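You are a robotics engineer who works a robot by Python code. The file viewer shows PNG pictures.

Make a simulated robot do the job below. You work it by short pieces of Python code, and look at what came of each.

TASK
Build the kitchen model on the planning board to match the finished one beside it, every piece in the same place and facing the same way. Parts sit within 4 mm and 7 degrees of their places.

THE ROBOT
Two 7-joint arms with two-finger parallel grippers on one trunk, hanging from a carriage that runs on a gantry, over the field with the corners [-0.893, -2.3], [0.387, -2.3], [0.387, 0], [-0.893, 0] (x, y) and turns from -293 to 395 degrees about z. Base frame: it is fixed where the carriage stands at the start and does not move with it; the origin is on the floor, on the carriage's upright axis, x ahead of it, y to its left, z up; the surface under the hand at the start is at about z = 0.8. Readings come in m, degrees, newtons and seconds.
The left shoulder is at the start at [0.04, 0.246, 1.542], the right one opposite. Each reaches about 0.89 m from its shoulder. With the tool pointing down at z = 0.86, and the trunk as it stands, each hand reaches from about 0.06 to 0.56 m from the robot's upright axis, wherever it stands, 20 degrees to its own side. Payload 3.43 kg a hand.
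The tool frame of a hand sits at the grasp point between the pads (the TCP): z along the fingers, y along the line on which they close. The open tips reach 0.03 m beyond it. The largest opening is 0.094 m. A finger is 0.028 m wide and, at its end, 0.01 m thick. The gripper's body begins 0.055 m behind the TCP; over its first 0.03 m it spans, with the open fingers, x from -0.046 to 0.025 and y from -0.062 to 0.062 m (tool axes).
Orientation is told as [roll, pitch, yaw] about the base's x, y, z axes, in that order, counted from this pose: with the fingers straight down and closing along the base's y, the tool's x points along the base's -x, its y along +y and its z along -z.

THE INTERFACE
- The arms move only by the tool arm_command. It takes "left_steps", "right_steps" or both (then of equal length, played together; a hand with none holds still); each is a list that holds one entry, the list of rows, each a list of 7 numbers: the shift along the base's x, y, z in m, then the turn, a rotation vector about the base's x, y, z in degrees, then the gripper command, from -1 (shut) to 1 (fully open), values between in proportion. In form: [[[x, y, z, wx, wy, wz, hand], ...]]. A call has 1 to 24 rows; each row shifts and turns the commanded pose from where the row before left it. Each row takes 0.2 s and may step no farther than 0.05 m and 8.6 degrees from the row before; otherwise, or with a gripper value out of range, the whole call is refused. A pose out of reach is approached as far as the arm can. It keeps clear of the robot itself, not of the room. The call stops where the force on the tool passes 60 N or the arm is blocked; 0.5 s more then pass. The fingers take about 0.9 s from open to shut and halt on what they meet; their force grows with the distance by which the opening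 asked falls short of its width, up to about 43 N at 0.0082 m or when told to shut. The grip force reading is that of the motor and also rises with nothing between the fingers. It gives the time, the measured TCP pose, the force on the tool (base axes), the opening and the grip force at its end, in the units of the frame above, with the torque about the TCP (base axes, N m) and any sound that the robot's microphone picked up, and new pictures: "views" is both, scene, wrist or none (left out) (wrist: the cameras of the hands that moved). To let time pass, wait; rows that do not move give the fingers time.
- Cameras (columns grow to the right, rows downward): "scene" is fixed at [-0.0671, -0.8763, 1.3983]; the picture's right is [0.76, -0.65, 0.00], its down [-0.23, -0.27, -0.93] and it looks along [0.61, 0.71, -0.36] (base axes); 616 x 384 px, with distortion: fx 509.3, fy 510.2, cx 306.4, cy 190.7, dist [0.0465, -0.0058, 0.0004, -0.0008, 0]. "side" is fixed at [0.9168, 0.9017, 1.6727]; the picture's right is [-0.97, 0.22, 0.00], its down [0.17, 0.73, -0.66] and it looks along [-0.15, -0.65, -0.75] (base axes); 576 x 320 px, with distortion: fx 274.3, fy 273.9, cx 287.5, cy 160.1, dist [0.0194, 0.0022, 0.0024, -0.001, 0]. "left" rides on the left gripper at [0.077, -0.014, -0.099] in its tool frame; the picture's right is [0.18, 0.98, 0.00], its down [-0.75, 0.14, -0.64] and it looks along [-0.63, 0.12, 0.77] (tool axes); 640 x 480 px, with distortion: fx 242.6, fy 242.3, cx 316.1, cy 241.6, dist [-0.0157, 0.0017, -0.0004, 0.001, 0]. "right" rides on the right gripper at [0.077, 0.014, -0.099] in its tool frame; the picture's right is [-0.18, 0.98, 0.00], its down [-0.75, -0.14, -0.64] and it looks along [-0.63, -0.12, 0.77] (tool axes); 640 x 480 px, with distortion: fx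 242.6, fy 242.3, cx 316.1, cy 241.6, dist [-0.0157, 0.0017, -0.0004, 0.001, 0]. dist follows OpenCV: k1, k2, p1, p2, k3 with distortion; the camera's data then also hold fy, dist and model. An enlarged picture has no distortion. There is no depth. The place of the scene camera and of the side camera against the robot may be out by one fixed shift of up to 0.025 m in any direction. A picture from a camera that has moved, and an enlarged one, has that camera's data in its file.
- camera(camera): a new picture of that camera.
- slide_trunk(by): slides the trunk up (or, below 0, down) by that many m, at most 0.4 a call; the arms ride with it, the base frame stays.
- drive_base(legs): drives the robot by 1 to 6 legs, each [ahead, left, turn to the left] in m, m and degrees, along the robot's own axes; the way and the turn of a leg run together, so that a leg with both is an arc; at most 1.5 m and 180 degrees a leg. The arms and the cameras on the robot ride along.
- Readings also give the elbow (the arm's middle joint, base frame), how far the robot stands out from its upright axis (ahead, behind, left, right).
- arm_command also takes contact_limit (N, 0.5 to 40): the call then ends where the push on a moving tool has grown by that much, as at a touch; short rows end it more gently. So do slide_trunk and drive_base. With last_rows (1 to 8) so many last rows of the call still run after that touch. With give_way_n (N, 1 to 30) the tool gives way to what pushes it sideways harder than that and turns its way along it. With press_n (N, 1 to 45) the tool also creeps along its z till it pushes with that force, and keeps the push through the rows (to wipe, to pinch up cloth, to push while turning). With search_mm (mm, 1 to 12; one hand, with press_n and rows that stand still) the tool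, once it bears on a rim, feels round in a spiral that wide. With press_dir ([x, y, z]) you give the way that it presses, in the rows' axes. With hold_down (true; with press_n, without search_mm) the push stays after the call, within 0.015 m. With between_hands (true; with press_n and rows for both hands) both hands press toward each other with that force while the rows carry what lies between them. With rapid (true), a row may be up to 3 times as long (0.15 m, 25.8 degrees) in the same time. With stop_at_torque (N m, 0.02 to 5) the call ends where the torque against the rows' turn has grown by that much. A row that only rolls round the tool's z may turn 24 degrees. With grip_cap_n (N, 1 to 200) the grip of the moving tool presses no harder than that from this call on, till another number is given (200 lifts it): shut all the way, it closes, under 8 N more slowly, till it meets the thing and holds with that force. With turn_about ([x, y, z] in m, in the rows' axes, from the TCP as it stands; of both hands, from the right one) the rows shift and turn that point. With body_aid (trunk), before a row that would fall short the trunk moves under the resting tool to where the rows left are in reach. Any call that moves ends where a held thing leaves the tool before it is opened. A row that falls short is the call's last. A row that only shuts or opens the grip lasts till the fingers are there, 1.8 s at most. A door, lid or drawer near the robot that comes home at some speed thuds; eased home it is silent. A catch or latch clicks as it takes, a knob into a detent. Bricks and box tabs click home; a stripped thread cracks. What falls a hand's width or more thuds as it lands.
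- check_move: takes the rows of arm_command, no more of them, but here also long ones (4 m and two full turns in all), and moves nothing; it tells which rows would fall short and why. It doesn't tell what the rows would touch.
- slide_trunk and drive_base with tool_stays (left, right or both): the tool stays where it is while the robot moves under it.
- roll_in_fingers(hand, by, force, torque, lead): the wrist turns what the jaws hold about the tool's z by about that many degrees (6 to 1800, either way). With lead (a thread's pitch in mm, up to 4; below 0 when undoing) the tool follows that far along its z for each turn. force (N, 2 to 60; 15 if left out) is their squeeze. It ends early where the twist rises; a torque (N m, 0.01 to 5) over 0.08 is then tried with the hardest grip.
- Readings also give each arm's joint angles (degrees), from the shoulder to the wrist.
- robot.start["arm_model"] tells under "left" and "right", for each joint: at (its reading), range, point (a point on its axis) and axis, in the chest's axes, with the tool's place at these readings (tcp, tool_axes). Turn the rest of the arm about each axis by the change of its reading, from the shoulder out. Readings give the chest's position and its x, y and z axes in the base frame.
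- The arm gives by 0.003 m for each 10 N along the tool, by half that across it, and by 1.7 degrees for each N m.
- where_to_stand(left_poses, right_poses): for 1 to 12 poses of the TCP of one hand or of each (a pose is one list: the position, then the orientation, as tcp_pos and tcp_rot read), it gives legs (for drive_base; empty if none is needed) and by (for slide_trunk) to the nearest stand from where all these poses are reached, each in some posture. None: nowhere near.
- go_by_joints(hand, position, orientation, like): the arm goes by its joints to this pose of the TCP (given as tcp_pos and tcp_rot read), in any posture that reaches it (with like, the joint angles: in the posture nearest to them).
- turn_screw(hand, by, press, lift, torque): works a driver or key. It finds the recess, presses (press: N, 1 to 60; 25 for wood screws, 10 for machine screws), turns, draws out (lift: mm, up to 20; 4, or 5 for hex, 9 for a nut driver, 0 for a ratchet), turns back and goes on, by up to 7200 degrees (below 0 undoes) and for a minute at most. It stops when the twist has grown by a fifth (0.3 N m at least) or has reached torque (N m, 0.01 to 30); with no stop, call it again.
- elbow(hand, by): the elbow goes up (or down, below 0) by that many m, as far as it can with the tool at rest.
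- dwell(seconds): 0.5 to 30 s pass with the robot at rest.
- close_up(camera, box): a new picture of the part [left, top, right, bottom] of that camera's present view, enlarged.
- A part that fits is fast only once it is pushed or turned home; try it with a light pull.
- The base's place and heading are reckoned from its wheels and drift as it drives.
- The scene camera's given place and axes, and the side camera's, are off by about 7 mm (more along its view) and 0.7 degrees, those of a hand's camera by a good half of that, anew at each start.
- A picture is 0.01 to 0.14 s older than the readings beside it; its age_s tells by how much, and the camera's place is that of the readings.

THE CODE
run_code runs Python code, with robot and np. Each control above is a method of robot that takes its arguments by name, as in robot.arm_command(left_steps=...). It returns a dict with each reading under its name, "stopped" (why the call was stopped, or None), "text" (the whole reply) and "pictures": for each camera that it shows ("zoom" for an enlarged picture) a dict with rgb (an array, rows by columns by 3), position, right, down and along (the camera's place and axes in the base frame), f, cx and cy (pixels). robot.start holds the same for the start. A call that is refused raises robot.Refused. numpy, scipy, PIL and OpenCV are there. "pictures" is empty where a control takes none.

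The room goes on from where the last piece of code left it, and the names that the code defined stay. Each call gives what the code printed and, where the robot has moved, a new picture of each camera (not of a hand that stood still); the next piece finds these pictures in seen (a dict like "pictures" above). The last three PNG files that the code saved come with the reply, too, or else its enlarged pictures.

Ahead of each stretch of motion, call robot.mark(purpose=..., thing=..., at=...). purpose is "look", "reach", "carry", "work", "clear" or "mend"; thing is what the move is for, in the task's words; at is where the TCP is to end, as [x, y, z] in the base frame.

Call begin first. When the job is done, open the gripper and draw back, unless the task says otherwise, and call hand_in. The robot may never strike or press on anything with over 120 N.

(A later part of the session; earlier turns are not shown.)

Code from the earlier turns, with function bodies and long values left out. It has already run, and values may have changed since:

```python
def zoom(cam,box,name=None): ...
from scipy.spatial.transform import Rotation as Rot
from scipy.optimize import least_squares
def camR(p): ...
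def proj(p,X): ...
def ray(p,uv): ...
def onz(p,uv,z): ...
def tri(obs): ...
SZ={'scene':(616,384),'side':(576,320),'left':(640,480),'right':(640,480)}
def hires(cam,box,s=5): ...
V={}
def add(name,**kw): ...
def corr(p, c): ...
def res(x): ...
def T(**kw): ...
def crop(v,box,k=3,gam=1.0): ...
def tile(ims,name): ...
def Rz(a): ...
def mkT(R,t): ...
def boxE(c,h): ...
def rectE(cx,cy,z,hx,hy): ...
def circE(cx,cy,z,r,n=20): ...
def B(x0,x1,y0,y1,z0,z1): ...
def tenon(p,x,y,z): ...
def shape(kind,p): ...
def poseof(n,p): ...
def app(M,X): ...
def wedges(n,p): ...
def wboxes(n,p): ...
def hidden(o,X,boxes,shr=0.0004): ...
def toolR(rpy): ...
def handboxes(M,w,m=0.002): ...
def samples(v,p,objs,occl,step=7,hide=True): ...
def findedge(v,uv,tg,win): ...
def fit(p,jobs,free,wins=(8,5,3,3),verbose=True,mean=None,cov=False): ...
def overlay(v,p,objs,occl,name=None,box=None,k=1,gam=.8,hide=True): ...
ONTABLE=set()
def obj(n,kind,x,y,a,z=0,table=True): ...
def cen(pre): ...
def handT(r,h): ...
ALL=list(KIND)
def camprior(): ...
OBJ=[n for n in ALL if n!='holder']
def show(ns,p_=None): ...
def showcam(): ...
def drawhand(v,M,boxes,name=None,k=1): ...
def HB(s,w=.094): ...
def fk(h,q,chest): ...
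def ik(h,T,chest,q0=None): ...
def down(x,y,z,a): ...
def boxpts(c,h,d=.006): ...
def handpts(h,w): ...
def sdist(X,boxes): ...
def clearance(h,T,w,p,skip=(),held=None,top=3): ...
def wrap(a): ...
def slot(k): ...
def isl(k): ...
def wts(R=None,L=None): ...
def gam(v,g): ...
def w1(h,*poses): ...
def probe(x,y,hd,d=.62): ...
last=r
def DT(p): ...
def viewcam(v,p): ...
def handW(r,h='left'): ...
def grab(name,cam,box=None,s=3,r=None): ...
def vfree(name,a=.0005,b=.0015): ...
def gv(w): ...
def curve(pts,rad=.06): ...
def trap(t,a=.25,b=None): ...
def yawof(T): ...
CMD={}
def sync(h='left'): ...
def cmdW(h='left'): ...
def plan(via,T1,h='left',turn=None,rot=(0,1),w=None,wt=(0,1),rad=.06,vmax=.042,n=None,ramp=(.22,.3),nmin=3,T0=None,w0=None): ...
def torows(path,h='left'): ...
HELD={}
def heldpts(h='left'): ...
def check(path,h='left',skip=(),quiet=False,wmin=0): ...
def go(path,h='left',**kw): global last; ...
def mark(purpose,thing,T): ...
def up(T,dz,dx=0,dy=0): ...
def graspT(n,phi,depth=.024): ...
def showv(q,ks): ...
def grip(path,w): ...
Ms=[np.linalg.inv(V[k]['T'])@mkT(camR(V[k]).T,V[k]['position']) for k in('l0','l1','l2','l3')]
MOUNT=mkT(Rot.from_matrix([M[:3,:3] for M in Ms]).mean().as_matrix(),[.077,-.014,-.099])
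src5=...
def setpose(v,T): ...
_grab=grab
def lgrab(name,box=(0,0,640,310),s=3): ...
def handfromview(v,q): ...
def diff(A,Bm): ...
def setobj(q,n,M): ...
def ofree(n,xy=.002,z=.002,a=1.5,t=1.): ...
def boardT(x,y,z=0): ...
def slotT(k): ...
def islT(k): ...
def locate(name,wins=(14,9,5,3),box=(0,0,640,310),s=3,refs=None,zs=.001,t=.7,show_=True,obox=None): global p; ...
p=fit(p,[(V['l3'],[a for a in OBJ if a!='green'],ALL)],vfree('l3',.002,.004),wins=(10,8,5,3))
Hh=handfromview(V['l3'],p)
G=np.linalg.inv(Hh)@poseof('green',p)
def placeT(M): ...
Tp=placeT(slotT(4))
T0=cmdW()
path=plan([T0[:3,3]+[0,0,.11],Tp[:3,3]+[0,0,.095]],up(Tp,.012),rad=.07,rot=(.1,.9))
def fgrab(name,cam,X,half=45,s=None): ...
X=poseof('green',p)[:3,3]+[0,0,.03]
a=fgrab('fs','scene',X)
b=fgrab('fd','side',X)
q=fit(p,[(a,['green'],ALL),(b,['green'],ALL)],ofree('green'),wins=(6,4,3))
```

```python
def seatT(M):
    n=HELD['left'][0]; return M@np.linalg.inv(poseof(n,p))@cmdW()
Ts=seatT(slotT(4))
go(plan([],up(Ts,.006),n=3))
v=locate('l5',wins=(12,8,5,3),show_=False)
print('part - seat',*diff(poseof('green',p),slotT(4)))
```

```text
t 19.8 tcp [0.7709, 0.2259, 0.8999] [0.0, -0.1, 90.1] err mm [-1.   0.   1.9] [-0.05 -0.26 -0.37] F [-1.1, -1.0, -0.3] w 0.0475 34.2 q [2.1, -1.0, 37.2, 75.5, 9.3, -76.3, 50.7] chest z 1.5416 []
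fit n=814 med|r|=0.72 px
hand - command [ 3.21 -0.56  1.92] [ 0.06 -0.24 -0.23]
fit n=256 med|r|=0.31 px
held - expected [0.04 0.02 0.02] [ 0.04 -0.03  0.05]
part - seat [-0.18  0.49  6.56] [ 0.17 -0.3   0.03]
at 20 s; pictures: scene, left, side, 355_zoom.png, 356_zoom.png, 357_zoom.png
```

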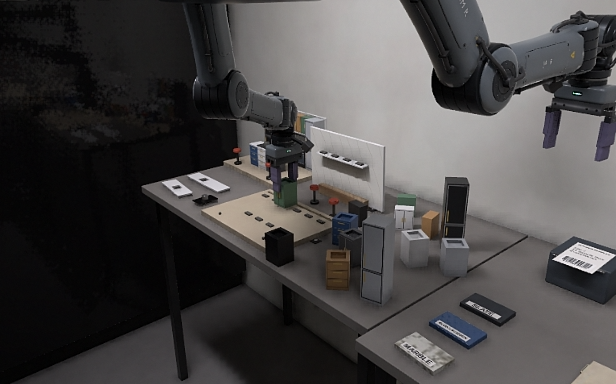

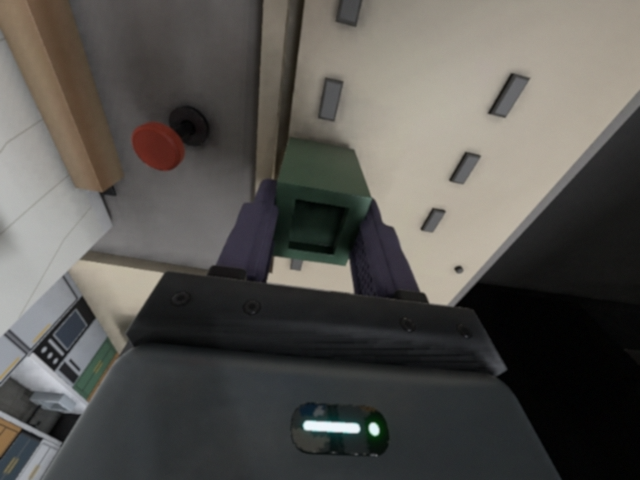

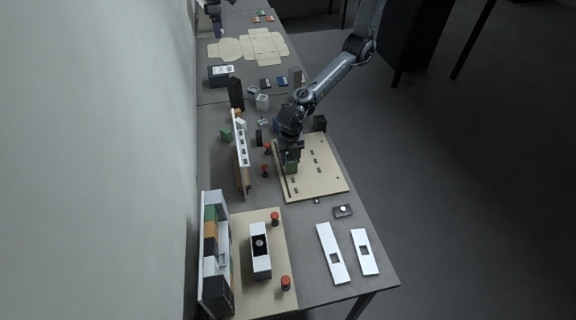

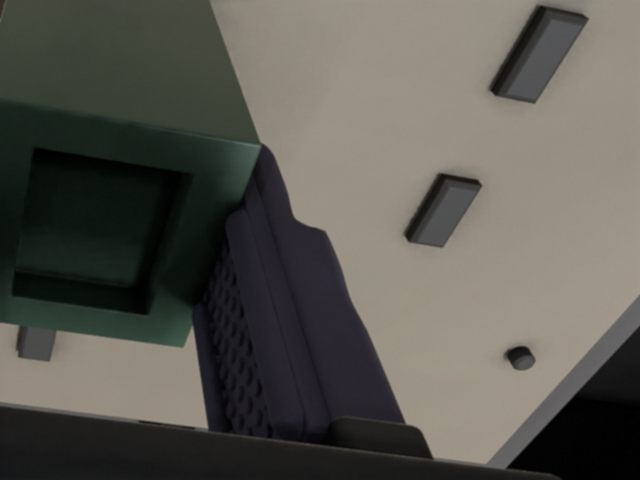

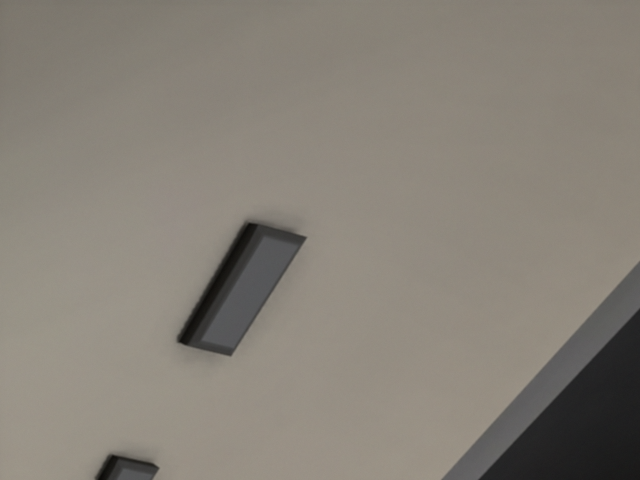

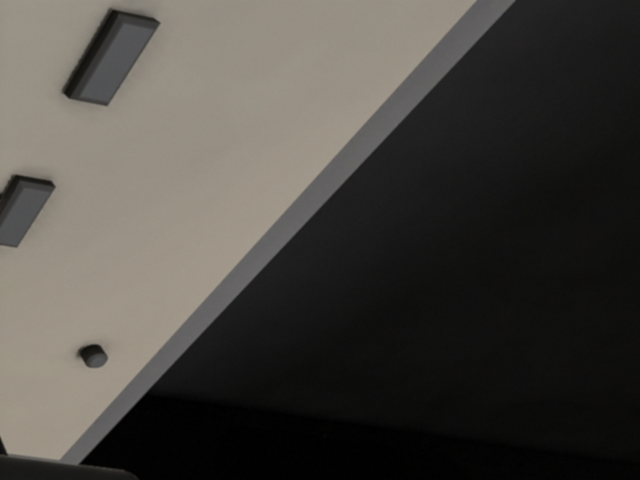

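```python
Ts=seatT(slotT(4)); Ts[:3,:3]=cmdW()[:3,:3]; Ts[:2,3]=cmdW()[:2,3]+[.0002,-.0004]
go(plan([],up(Ts,-.001),n=4),contact_limit=8)
v=locate('l6',wins=(12,8,5,3),obox=(500,200,1500,900))
print('part - seat',*diff(poseof('green',p),slotT(4)))
```

```text
t 20.9 tcp [0.7717, 0.2265, 0.8934] [0.1, 0.1, 90.1] err mm [-0.4  1.   3. ] [-0.25 -0.16 -0.37] F [-0.9, -0.7, 5.9] w 0.0475 34.0 q [2.7, -0.8, 37.6, 73.8, 9.1, -75.4, 50.6] chest z 1.5417 []
fit n=804 med|r|=0.61 px
hand - command [3.16 0.02 3.19] [-0.08 -0.1  -0.29]
fit n=256 med|r|=0.31 px
held - expected [0.02 0.   0.02] [ 0.01 -0.02 -0.03]
part - seat [-0.2   0.49  0.29] [ 0.03 -0.17 -0.05]
at 21 s; pictures: scene, left, side, a.png
```

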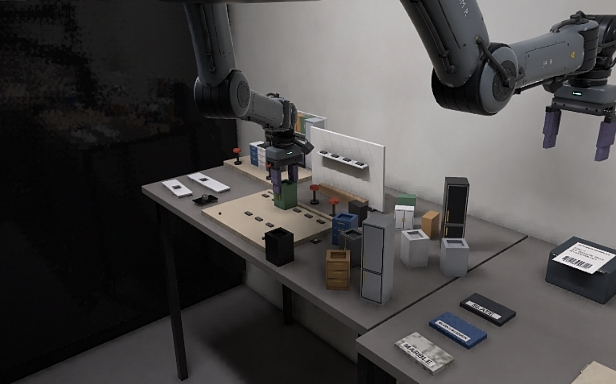

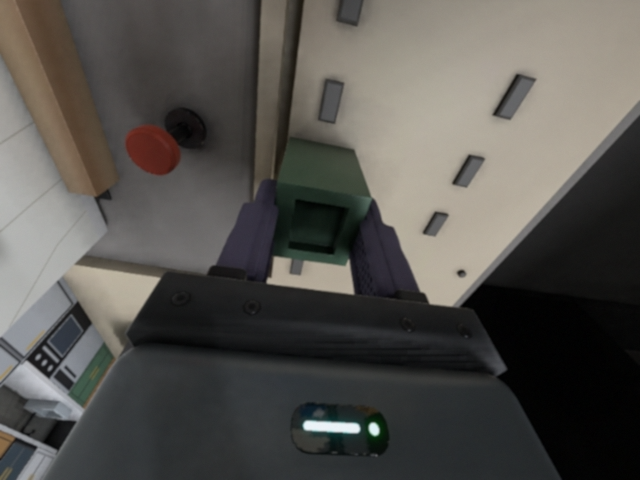

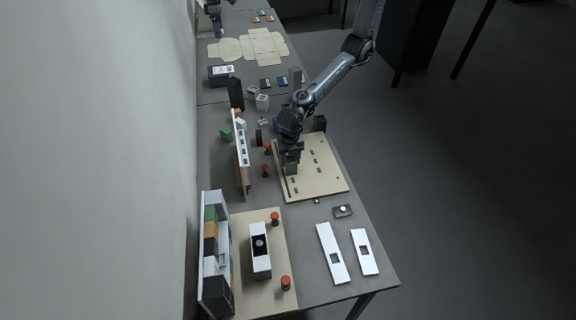

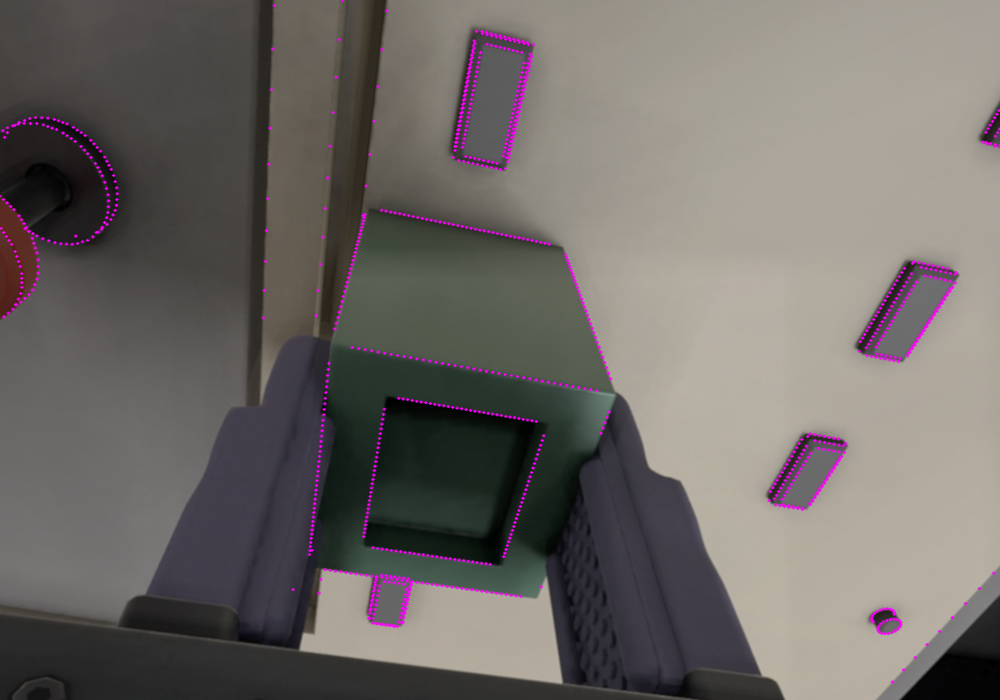

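```python
src6=r'''
CAL=[]
def keep(name):
    v=V[name]; c=viewcam(v,p); Tc=v['Tc'] if 'Tc' in v else mkT(camR(v).T,v['position'])@np.linalg.inv(MOUNT)
    CAL.append((name,Tc,mkT(camR(c).T,c['position'])))
def recal(verbose=True):
    keys=['D#%d'%i for i in range(4)]+['left#%d'%i for i in range(6)]
    def errs(x):
        q=dict(zip(keys,x)); X=mkT(Rot.from_rotvec(x[7:10]).as_matrix(),x[4:7]); o=[]
        for n,Tc,Cm in CAL:
            d=diff(Cm@np.linalg.inv(MOUNT@X),DT(q)@Tc); Hh=Cm@np.linalg.inv(MOUNT@X); A=DT(q)@Tc
            o.append(np.r_[(Hh[:3,3]-A[:3,3])*1000,np.degrees(Rot.from_matrix(Hh[:3,:3]@A[:3,:3].T).as_rotvec())])
        return np.array(o)
    def r(x): return np.r_[(errs(x)/[.7,.7,.7,.2,.2,.2]).ravel(),x[4:7]/.003,x[7:]/.006,x[3]/.0015]
    o=least_squares(r,[p[k] for k in keys],x_scale=.001); p.update(zip(keys,map(float,o.x)))
    if verbose:
        print('D',o.x[:4],'eye',o.x[4:7]*1000,np.degrees(o.x[7:]))
        for (n,Tc,_),e in list(zip(CAL,errs(o.x)))[-12:]: print(' ',n,Tc[:3,3].round(2),round(yawof(Tc)),e.round(2))
def release(w):
    n=HELD.pop('left')[0]; M=poseof(n,p); return [(cmdW(),w)]
def flat(n,z):
    p[n+'.rx']=p[n+'.ry']=0.; p[n+'.z']=z
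'''
open('lib6.py','w').write(src6); exec(src6)
for k in('l1','l2','l3','l4','l5'): keep(k)
recal()
rel=release(.064); flat('green',p['board.z'])
T0=cmdW(); Tg=graspT('dish',90); print(Tg[:3,3],yawof(Tg))
path=plan([T0[:3,3]+[0,0,.075],(.775,-.1,.975),Tg[:3,3]+[0,0,.085]],up(Tg,.04),rad=[.05,.1,.06],rot=(.12,.85),w0=.064)
_=check(rel+path)
```

```text
D [ 0.0001  0.0012 -0.0019  0.0005] eye [ 0.6223 -1.3931 -3.7884] [ 0.2256  0.027  -0.0945]
  l1 [0.98 0.03 1.1 ] -7 [-0.12  0.03 -1.53 -0.03  0.03  0.09]
  l2 [ 0.63 -0.07  0.92] -6 [ 0.02 -0.57 -0.24  0.02 -0.01  0.13]
  l3 [ 0.63 -0.07  0.88] -6 [0.02 0.63 0.32 0.21 0.01 0.  ]
  l4 [0.78 0.23 0.91] 90 [ 0.34 -0.21  0.51 -0.06  0.02 -0.09]
  l5 [0.77 0.23 0.9 ] 90 [-0.25  0.11  1.05  0.07 -0.25 -0.11]
[ 0.8387 -0.2997  0.8766] -43.877311973644396
26 rows; clearance: green 7; green 8; green 8; green 8; green 15; green 34; green 48; green 54; green 68; blue 83; blue 72; blue 71; blue 72; blue 72; blue 72; white 72; white 70; white 68; btall 55; btall 34; btall 27; btall 33; btall 30; dish 26; dish 20; dish 18;
at 21 s; pictures: none, as the robot has not moved
```

```python
path=plan([T0[:3,3]+[0,0,.065],(.775,-.12,.965),Tg[:3,3]+[0,0,.075]],Tg,rad=[.045,.1,.05],rot=(.1,.82),w0=.064,vmax=.047,ramp=(.15,.25))
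_=check(path)
```

```text
25 rows; clearance: green 8; green 8; green 8; green 25; green 39; green 45; green 60; stB 78; blue 64; blue 61; blue 61; blue 62; blue 63; blue 62; white 61; white 60; white 58; btall 40; btall 29; btall 28; dish 19; dish 8; dish 8; dish 8; dish 8;
at 21 s; pictures: none, as the robot has not moved
```

```python
path=plan([T0[:3,3]+[0,0,.065],(.775,-.12,.965),Tg[:3,3]+[0,0,.075]],Tg,rad=[.045,.1,.05],rot=(.09,.86),w0=.064,vmax=.047,ramp=(.15,.25))
txt=robot.check_move(left_steps=[torows(path)[0]])['text']; print(len(path),txt)
assert 'every row' in txt and min(check(path,quiet=True))[0]>6
mark('clear','green base cabinet',T0); go(rel)
mark('reach','dishwasher',Tg); go(path)
v=locate('l7',wins=(12,8,5,3)); keep('l7')
```

```text
24 left hand would fall short: row 22, 23 (row 22: the arm would meet the robot's body; short by 0.008 m and 0.0 degrees; the last pose is in reach with the trunk moved by -0.1 m; with body_aid the robot looks for a place from which the rows are in reach)
Traceback (most recent call last):
  File "code41", line 4, in <module>
    assert 'every row' in txt and min(check(path,quiet=True))[0]>6
           ^^^^^^^^^^^^^^^^^^^^^^^^^^^^^^^^^^^^^^^^^^^^^^^^^^^^^^^
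AssertionError
at 21 s; pictures: scene, side
```

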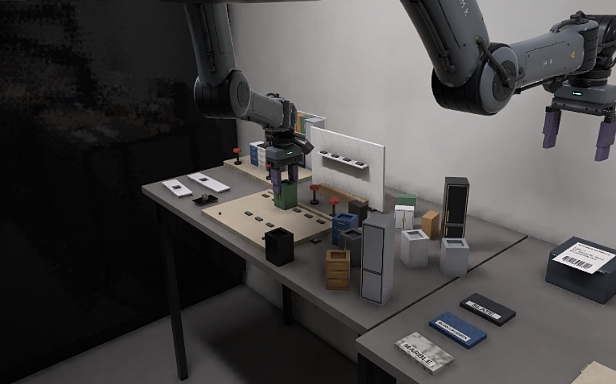

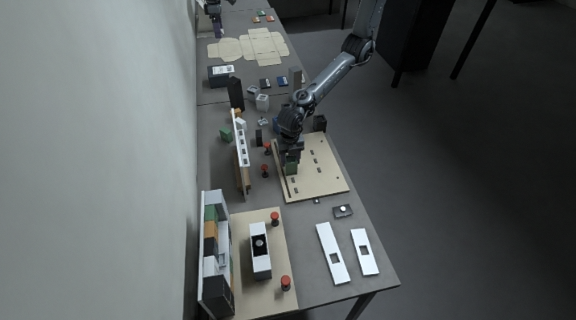

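```python
path=plan([T0[:3,3]+[0,0,.065],(.775,-.12,.965)],up(Tg,.06),rad=[.045,.12],rot=(.1,.95),w0=.064,vmax=.047,ramp=(.15,.25))
txt=robot.check_move(left_steps=[torows(path)[0]])['text']; print(len(path),txt,min(check(path,quiet=True)))
assert 'every row' in txt and min(check(path,quiet=True))[0]>6
mark('clear','green base cabinet',T0); go(rel)
mark('reach','dishwasher',Tg); go(path)
v=locate('l7',wins=(12,8,5,3)); keep('l7')
```

```text
21 every row is in reach (7.5, 'green')
t 22.0 tcp [0.7717, 0.2266, 0.8933] [0.2, 0.1, 90.1] err mm [-0.4  1.1  2.9] [-0.26 -0.06 -0.37] F [0.3, -0.6, -0.7] w 0.0641 0.0 q [2.7, -0.8, 37.6, 73.8, 9.1, -75.5, 50.6] chest z 1.5416 []
t 26.5 tcp [0.8388, -0.3013, 0.9378] [-0.1, 0.0, -44.0] err mm [-0.5 -0.7  1.7] [-0.07  0.07 -0.23] F [0.3, 1.0, 1.0] w 0.0641 0.1 q [26.3, -11.9, -33.2, 45.5, -17.9, -73.0, 14.7] chest z 1.5416 []
fit n=976 med|r|=0.30 px
hand - command [-2.09 -1.58  0.49] [-0.12  0.15 -0.01]
at 27 s; pictures: scene, left, side, a.png
```

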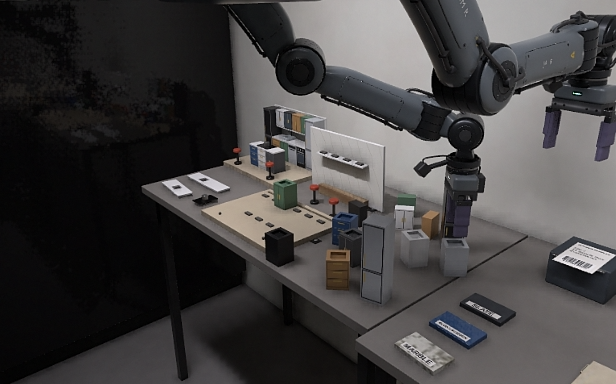

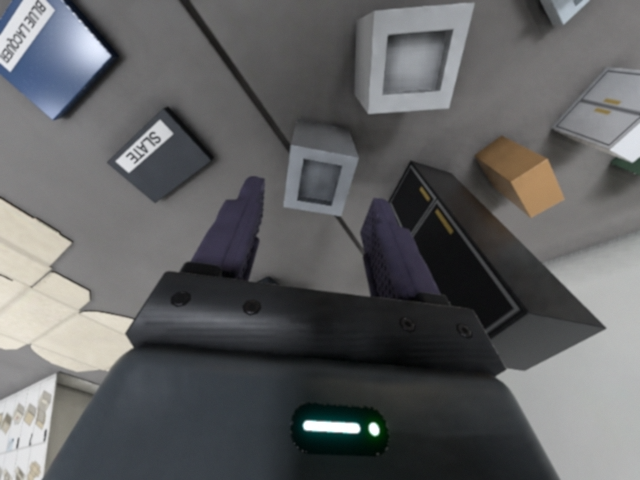

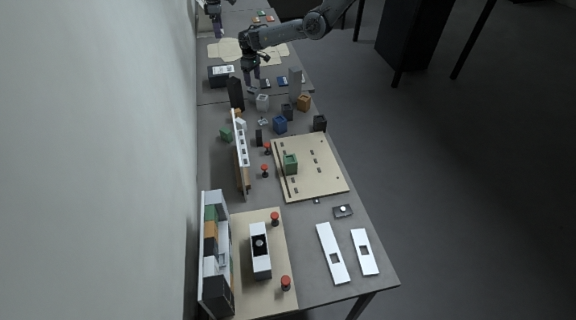

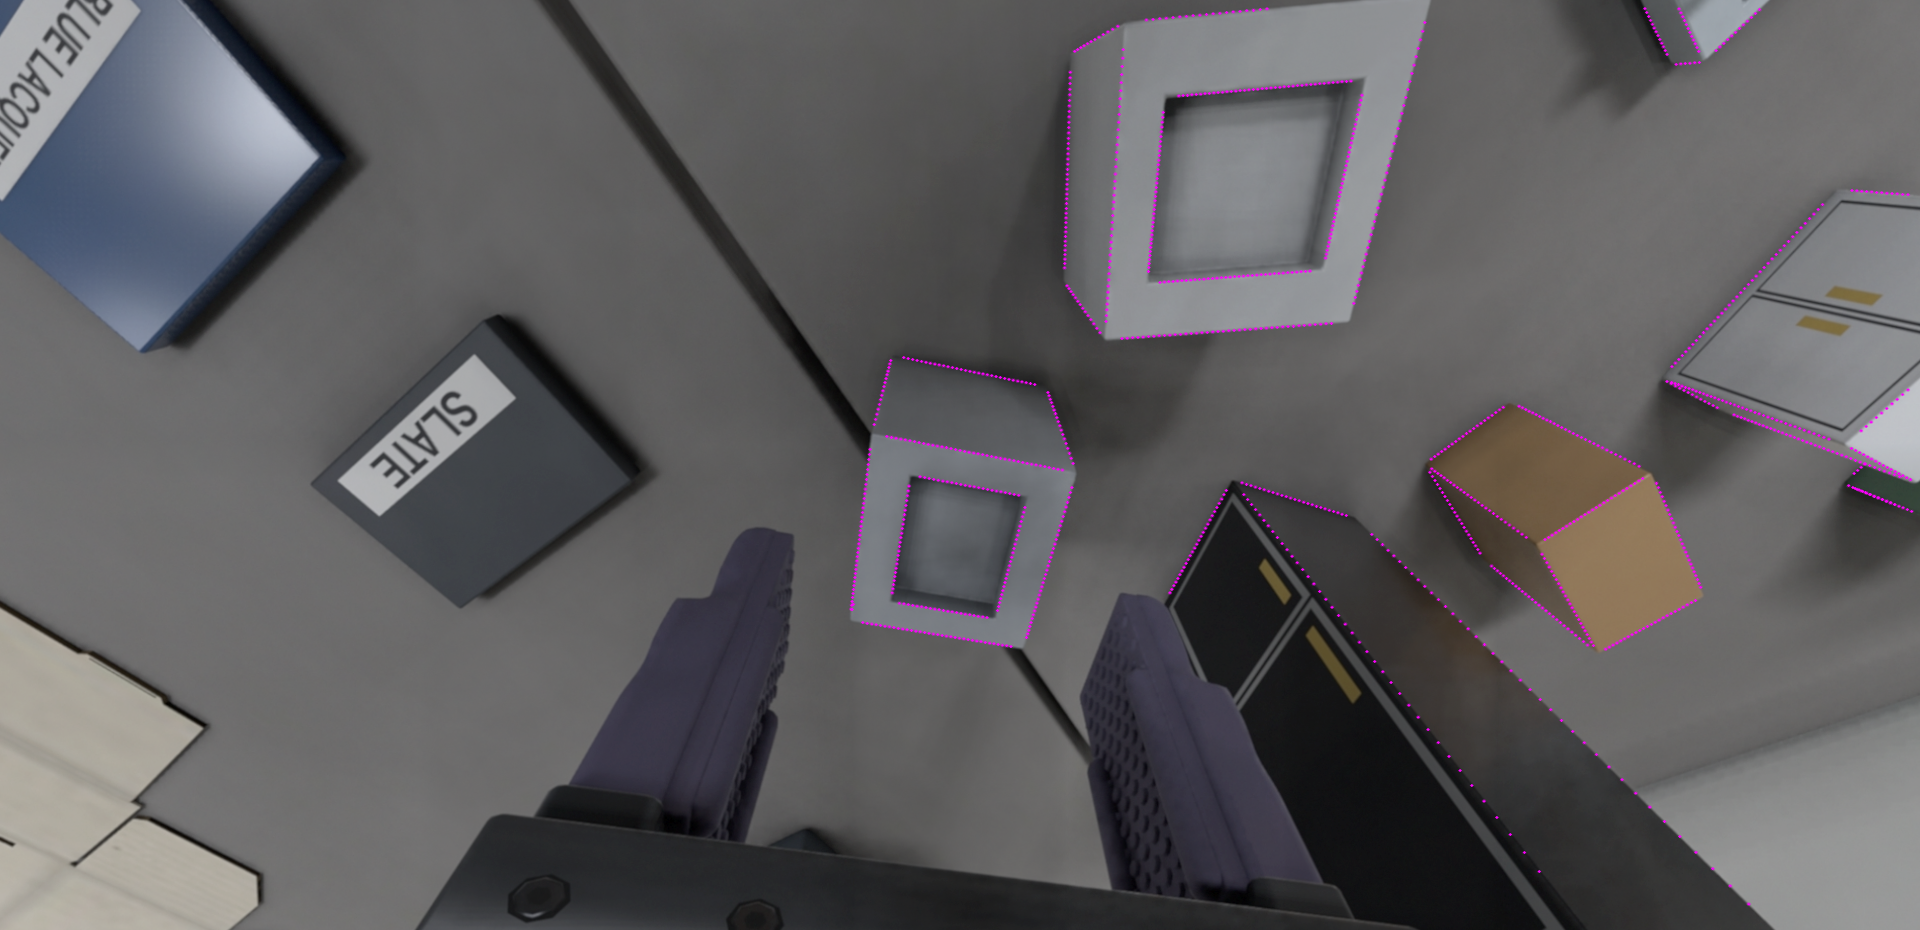

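```python
def slide(by,stays=None):
    global last
    z0=last['chest position'][2]
    r=robot.slide_trunk(by=by,**({'tool_stays':stays} if stays else {})); last=r
    for h in CMD:
        if stays not in(h,'both'): CMD[h]=up(CMD[h],by)
    print('t',r['t'],'chest dz',r['chest position'][2]-z0,'stopped',r['stopped'],[(h,diff(handT(r,h),CMD[h])[0]) for h in CMD])
    if r['stopped']: print(r['text'])
recal()
e=(handfromview(V['l7'],p) if False else V['l7']['H'])[:3,3]
slide(-.055)
Tg=graspT('dish',90); off=CAL[-1][2]@np.linalg.inv(MOUNT@mkT(Rot.from_rotvec([p['left#%d'%i] for i in(3,4,5)]).as_matrix(),[p['left#%d'%i] for i in range(3)]))
err=off[:3,3]-(DT(p)@CAL[-1][1])[:3,3]; print(err)
Tg2=up(Tg,-err[2],-err[0],-err[1])
go(grip(plan([],Tg2,w=.057,n=1),.041))
def took(n,M=None):
    M=poseof(n,p) if M is None else M
    G=np.linalg.inv(Tg)@M; G[1,3]=YOFF; HELD['left']=(n,G)
YOFF=0.
took('dish')
v=locate('l8',wins=(12,8,5,3),obox=(500,200,1500,900)); print(HELD['left'][1])
```

```text
D [-0.0005  0.001  -0.0051  0.0005] eye [ 0.3414 -0.8965 -3.4593] [ 0.2348  0.1129 -0.2426]
  l1 [0.98 0.03 1.1 ] -7 [-0.07  1.1  -1.61  0.    0.03  0.11]
  l2 [ 0.63 -0.07  0.92] -6 [ 0.37 -0.59 -0.32  0.05 -0.01  0.14]
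  l3 [ 0.63 -0.07  0.88] -6 [0.37 0.61 0.24 0.23 0.01 0.01]
  l4 [0.78 0.23 0.91] 90 [ 0.38 -0.41  0.43 -0.06  0.05 -0.08]
  l5 [0.77 0.23 0.9 ] 90 [-0.21 -0.1   0.97  0.07 -0.21 -0.1 ]
  l7 [ 0.84 -0.3   0.94] -44 [-0.84 -0.6   0.41 -0.1   0.13 -0.  ]
t 27.8 chest dz -0.053400000000000114 stopped None [('left', array([ 1. , -0.3,  2. ])), ('right', array([-0.1,  0.8, -1.1]))]
[-0.0008 -0.0006  0.0004]
t 28.4 tcp [0.8429, -0.2999, 0.8774] [-0.1, 0.0, -43.9] err mm [ 1.1 -0.5  1.7] [-0.07  0.07 -0.31] F [-0.2, -0.3, 0.1] w 0.0476 26.6 q [27.9, -12.0, -33.8, 42.0, -19.3, -70.7, 16.5] chest z 1.4882 []
fit n=673 med|r|=0.47 px
hand - command [-0.26 -0.87  0.19] [-0.08  0.09 -0.11]
fit n=251 med|r|=0.16 px
held - expected [0.34 0.95 0.29] [ 0.06 -0.11  0.01]
[[-0.0002 -1.      0.0006  0.0004]
 [-1.      0.0002 -0.0021  0.0009]
 [ 0.0021 -0.0006 -1.      0.077 ]
 [ 0.      0.      0.      1.    ]]
at 28 s; pictures: scene, right, left, side, a.png
```

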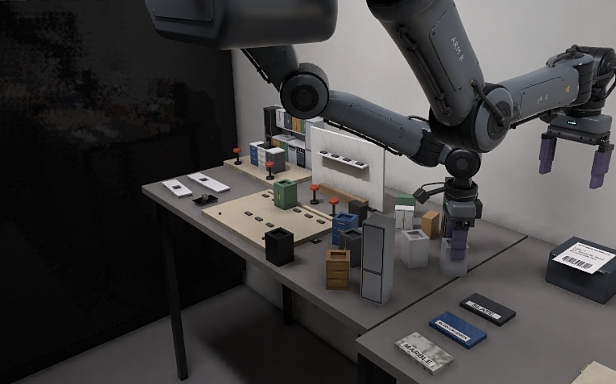

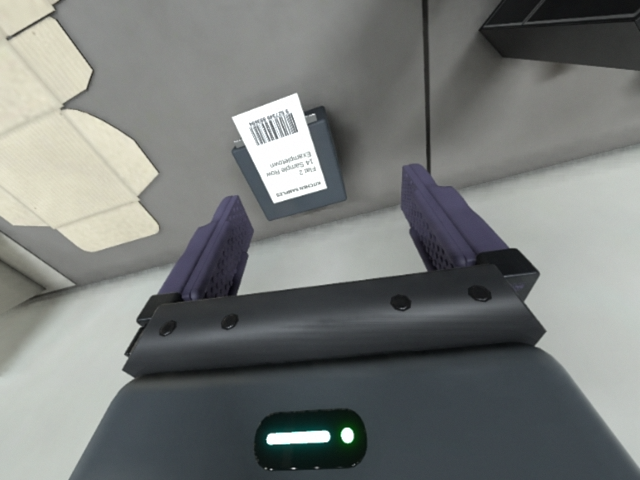

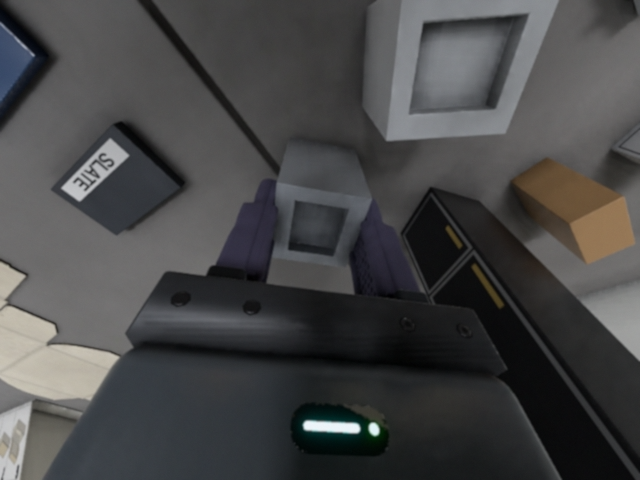

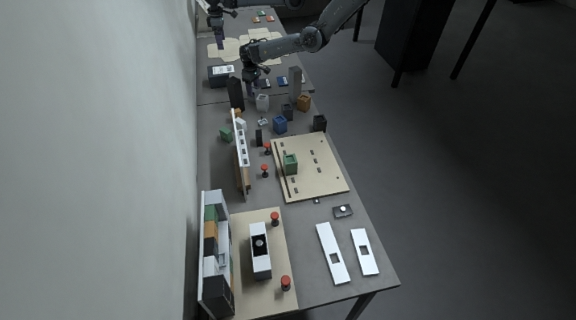

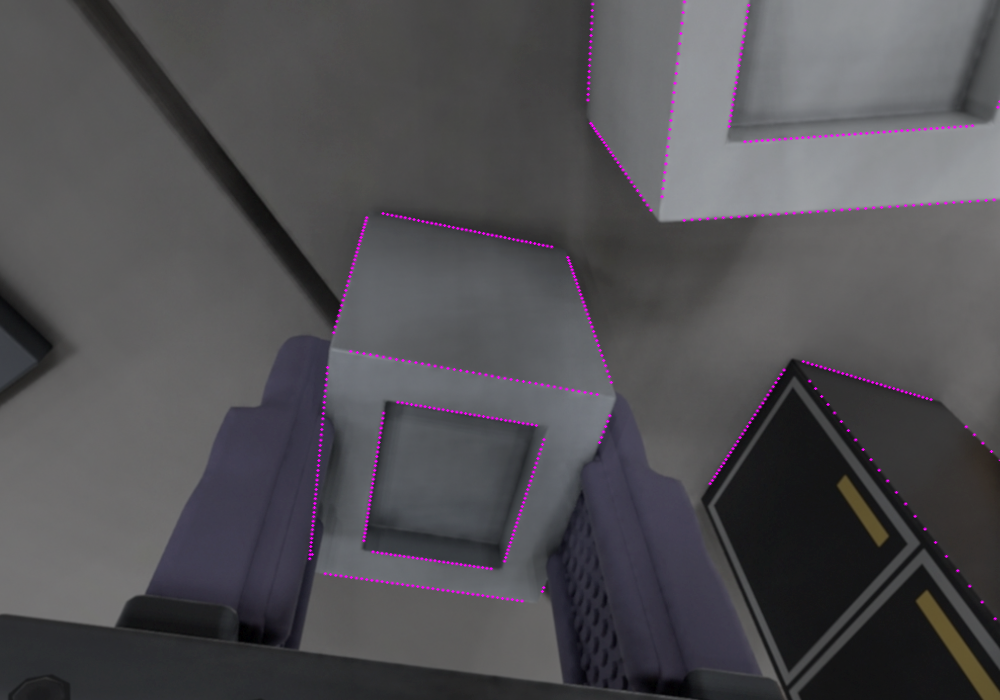

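```python
YOFF=.0009
def safe(path,lim=5,first=0,skip=()):
    o=check(path,quiet=True,skip=skip); print(len(path),'rows:',' '.join('%s %.0f;'%(b,a) for a,b in o))
    rows=torows(path)[0]
    if len(rows)>24:
        k=2 if len(rows)<=48 else 3; rows=torows(path[(len(path)-1)%k::k])[0]
    txt=robot.check_move(left_steps=[rows])['text']; print(txt[:400])
    return 'every row' in txt and min(o[first:])[0]>=lim
Tp=placeT(slotT(3)); T0=cmdW()
path=plan([T0[:3,3]+[-.004,0,.10],(.765,-.08,.985),Tp[:3,3]+[0,-.03,.075]],up(Tp,.008,0,-.004),rad=[.04,.1,.06],rot=(.12,.9),vmax=.047,ramp=(.18,.28))
if safe(path,2.5,1):
    mark('carry','dishwasher',Tp); go(path)
    v=locate('l9',wins=(12,8,5,3)); keep('l9'); print('part - seat',*diff(poseof('dish',p),slotT(3)))
```

```text
23 rows: table 2; table 10; table 26; white 24; white 17; white 27; white 31; white 32; white 34; white 39; blue 36; blue 34; blue 32; blue 30; blue 29; blue 40; stB 48; green 36; green 22; green 15; green 10; board 6; board 3;
every row is in reach
t 33.6 tcp [0.773, 0.1699, 0.9032] [-0.1, -0.1, 89.8] err mm [ 0.7 -0.5  3.8] [ 0.14  0.02 -0.25] F [-2.6, -2.2, 6.2] w 0.0474 33.7 q [-4.9, -2.2, 29.8, 91.6, -7.3, -86.3, 74.0] chest z 1.4877 []
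fit n=771 med|r|=0.66 px
hand - command [-0.2  -0.16  2.69] [ 0.24  0.17 -0.06]
fit n=231 med|r|=0.74 px
held - expected [ 0.34 -0.18 -4.41] [-0.   -0.15 -0.45]
part - seat [-0.08 -4.03  6.28] [ 0.23  0.02 -0.51]
at 34 s; pictures: scene, left, side, a.png
```

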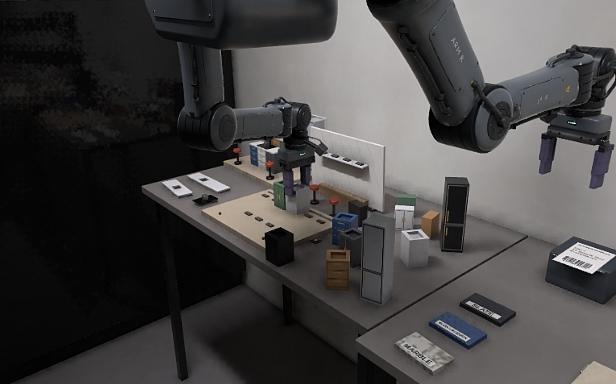

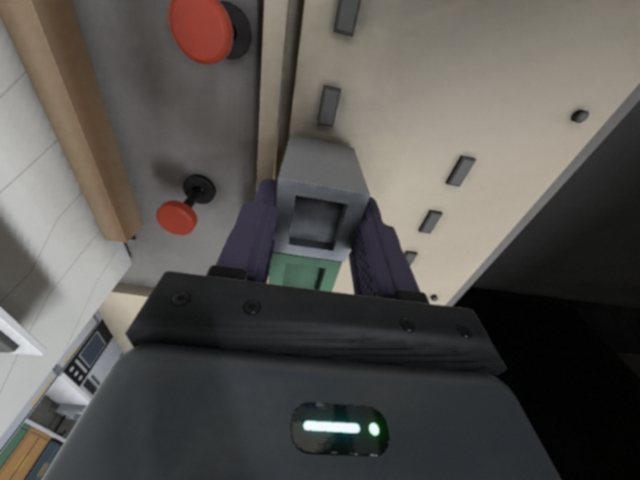

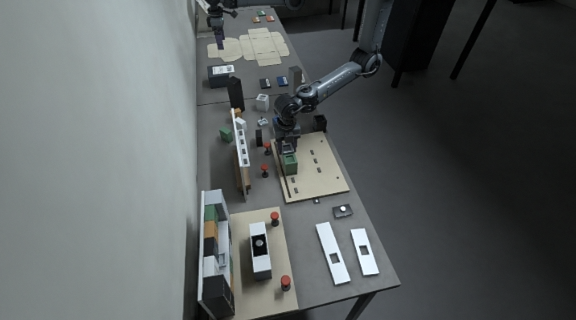

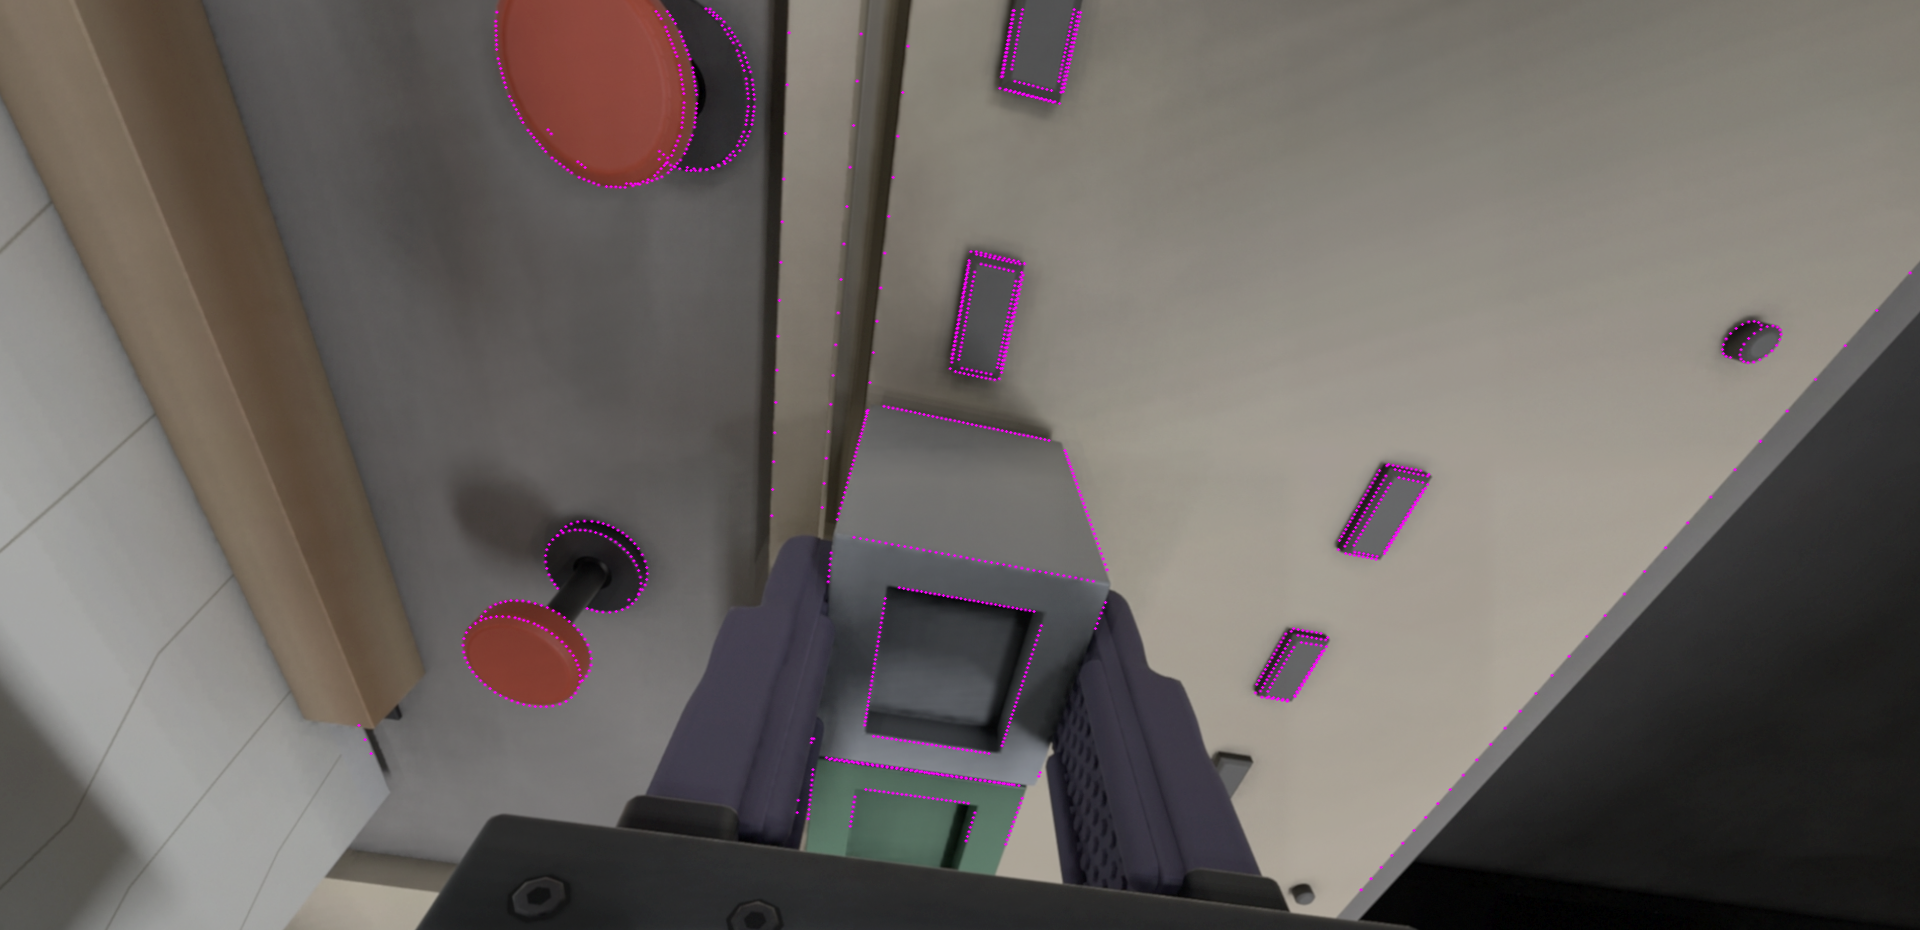

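```python
CAL.pop()
p=fit(p,[(V['l9'],['dish'],ALL)],ofree('dish',z=.01,t=3,a=3),wins=(8,5,3,3)); print('part - seat',*diff(poseof('dish',p),slotT(3)))
HELD['left']=('dish',np.linalg.inv(V['l9']['H'])@poseof('dish',p)); print(HELD['left'][1])
X=poseof('dish',p)[:3,3]+[0,0,.03]
a=fgrab('fs','scene',X); b=fgrab('fd','side',X)
q=fit(p,[(a,['dish','green'],ALL),(b,['dish','green'],ALL)],{**ofree('dish',z=.005),**ofree('green',t=0)},wins=(6,4,3))
print(*diff(poseof('dish',q),slotT(3)),*diff(poseof('green',q),slotT(4)))
tile([overlay(a,p,OBJ,ALL,k=1.6),overlay(b,p,OBJ,ALL,k=1.4)],'a.png'); print(last['text'])
```

```text
fit n=241 med|r|=0.34 px
part - seat [-0.07 -3.8   5.46] [ 0.06 -0.09 -0.28]
[[ 0.0035 -1.     -0.0024  0.0004]
 [-1.     -0.0035  0.0025  0.0006]
 [-0.0025  0.0024 -1.      0.0822]
 [ 0.      0.      0.      1.    ]]
fit n=284 med|r|=0.18 px
[-0.37 -3.52  5.3 ] [-0.05 -0.03 -0.17] [-0.45  0.52  0.22] [0.   0.   0.02]
t: 33.6
left_tcp_pos: [0.773, 0.1699, 0.9032]
left_tcp_rot: [-0.1, -0.1, 89.8]
left_ft_force: [-2.6, -2.2, 6.2]
left_ft_torque: [-0.13, 0.17, 0.03]
left_grip_width: 0.0474
left_grip_force: 33.7
left_joint angles: [-4.9, -2.2, 29.8, 91.6, -7.3, -86.3, 74.0]
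left_elbow: [0.4375, 0.0403, 1.1478]
right_tcp_pos: [0.9595, -0.4658, 1.0674]
right_tcp_rot: [0.1, 0.0, -6.8]
right_ft_force: [0.3, 0.0, 0.3]
right_ft_torque: [0.0, 0.04, 0.01]
right_grip_width: 0.0942
right_grip_force: 0.0
right_joint angles: [33.9, -3.1, -4.5, 66.0, -0.2, -100.0, 5.6]
right_elbow: [0.5994, -0.4594, 1.2225]
left joints allow a turn about the tool's z of: [360.0, -190.0]
trunk travel left (down, up): [-0.64, 0.141]
robot x, y, heading: [0.3746, -0.2035, -6.8]
stands out: [0.66, 0.094, 0.469, 0.307]
chest position: [0.3729, -0.2037, 1.4877]
chest axes: [[0.9929, -0.1187, 0.0001], [0.1187, 0.9929, 0.0], [-0.0001, 0.0, 1.0]]
stops so far: 1
at 34 s; pictures: a.png
```

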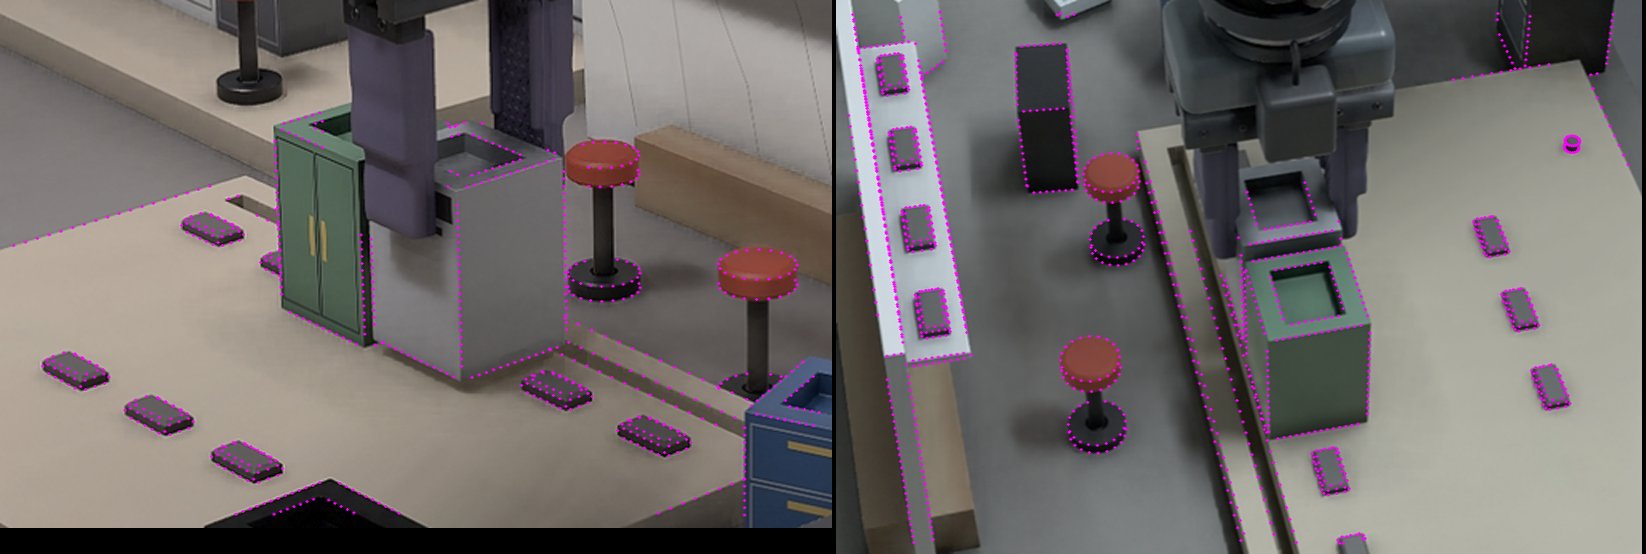

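```python
T0=cmdW(); Ts=mkT(Rz(.25)@T0[:3,:3],T0[:3,3]+[-.0002,.0035,.0019-.0053])
path=[(up(T0,.0022,-.0001,.0012),.041),(up(Ts,.0058),.041)]+plan([],up(Ts,-.0007),n=4,T0=up(Ts,.0058))
go(path,contact_limit=8)
v=locate('l10',wins=(12,8,5,3),zs=.004,obox=(500,200,1500,900)); print('part - seat',*diff(poseof('dish',p),slotT(3)))
```

```text
t 35.1 tcp [0.7724, 0.1744, 0.8989] [-0.1, -0.1, 89.7] err mm [0.3 0.5 3.6] [ 0.14  0.02 -0.6 ] F [-0.9, -0.1, 3.8] w 0.0474 33.5 q [-4.5, -1.9, 30.1, 90.4, -7.3, -85.5, 73.6] chest z 1.4872 []
fit n=767 med|r|=0.61 px
hand - command [0.91 0.34 1.8 ] [ 0.15  0.19 -0.38]
fit n=241 med|r|=0.32 px
held - expected [-0.1   0.4   0.01] [0.3  0.09 0.07]
part - seat [0.7  0.48 0.47] [ 0.27  0.02 -0.27]
at 35 s; pictures: scene, left, side, a.png
```

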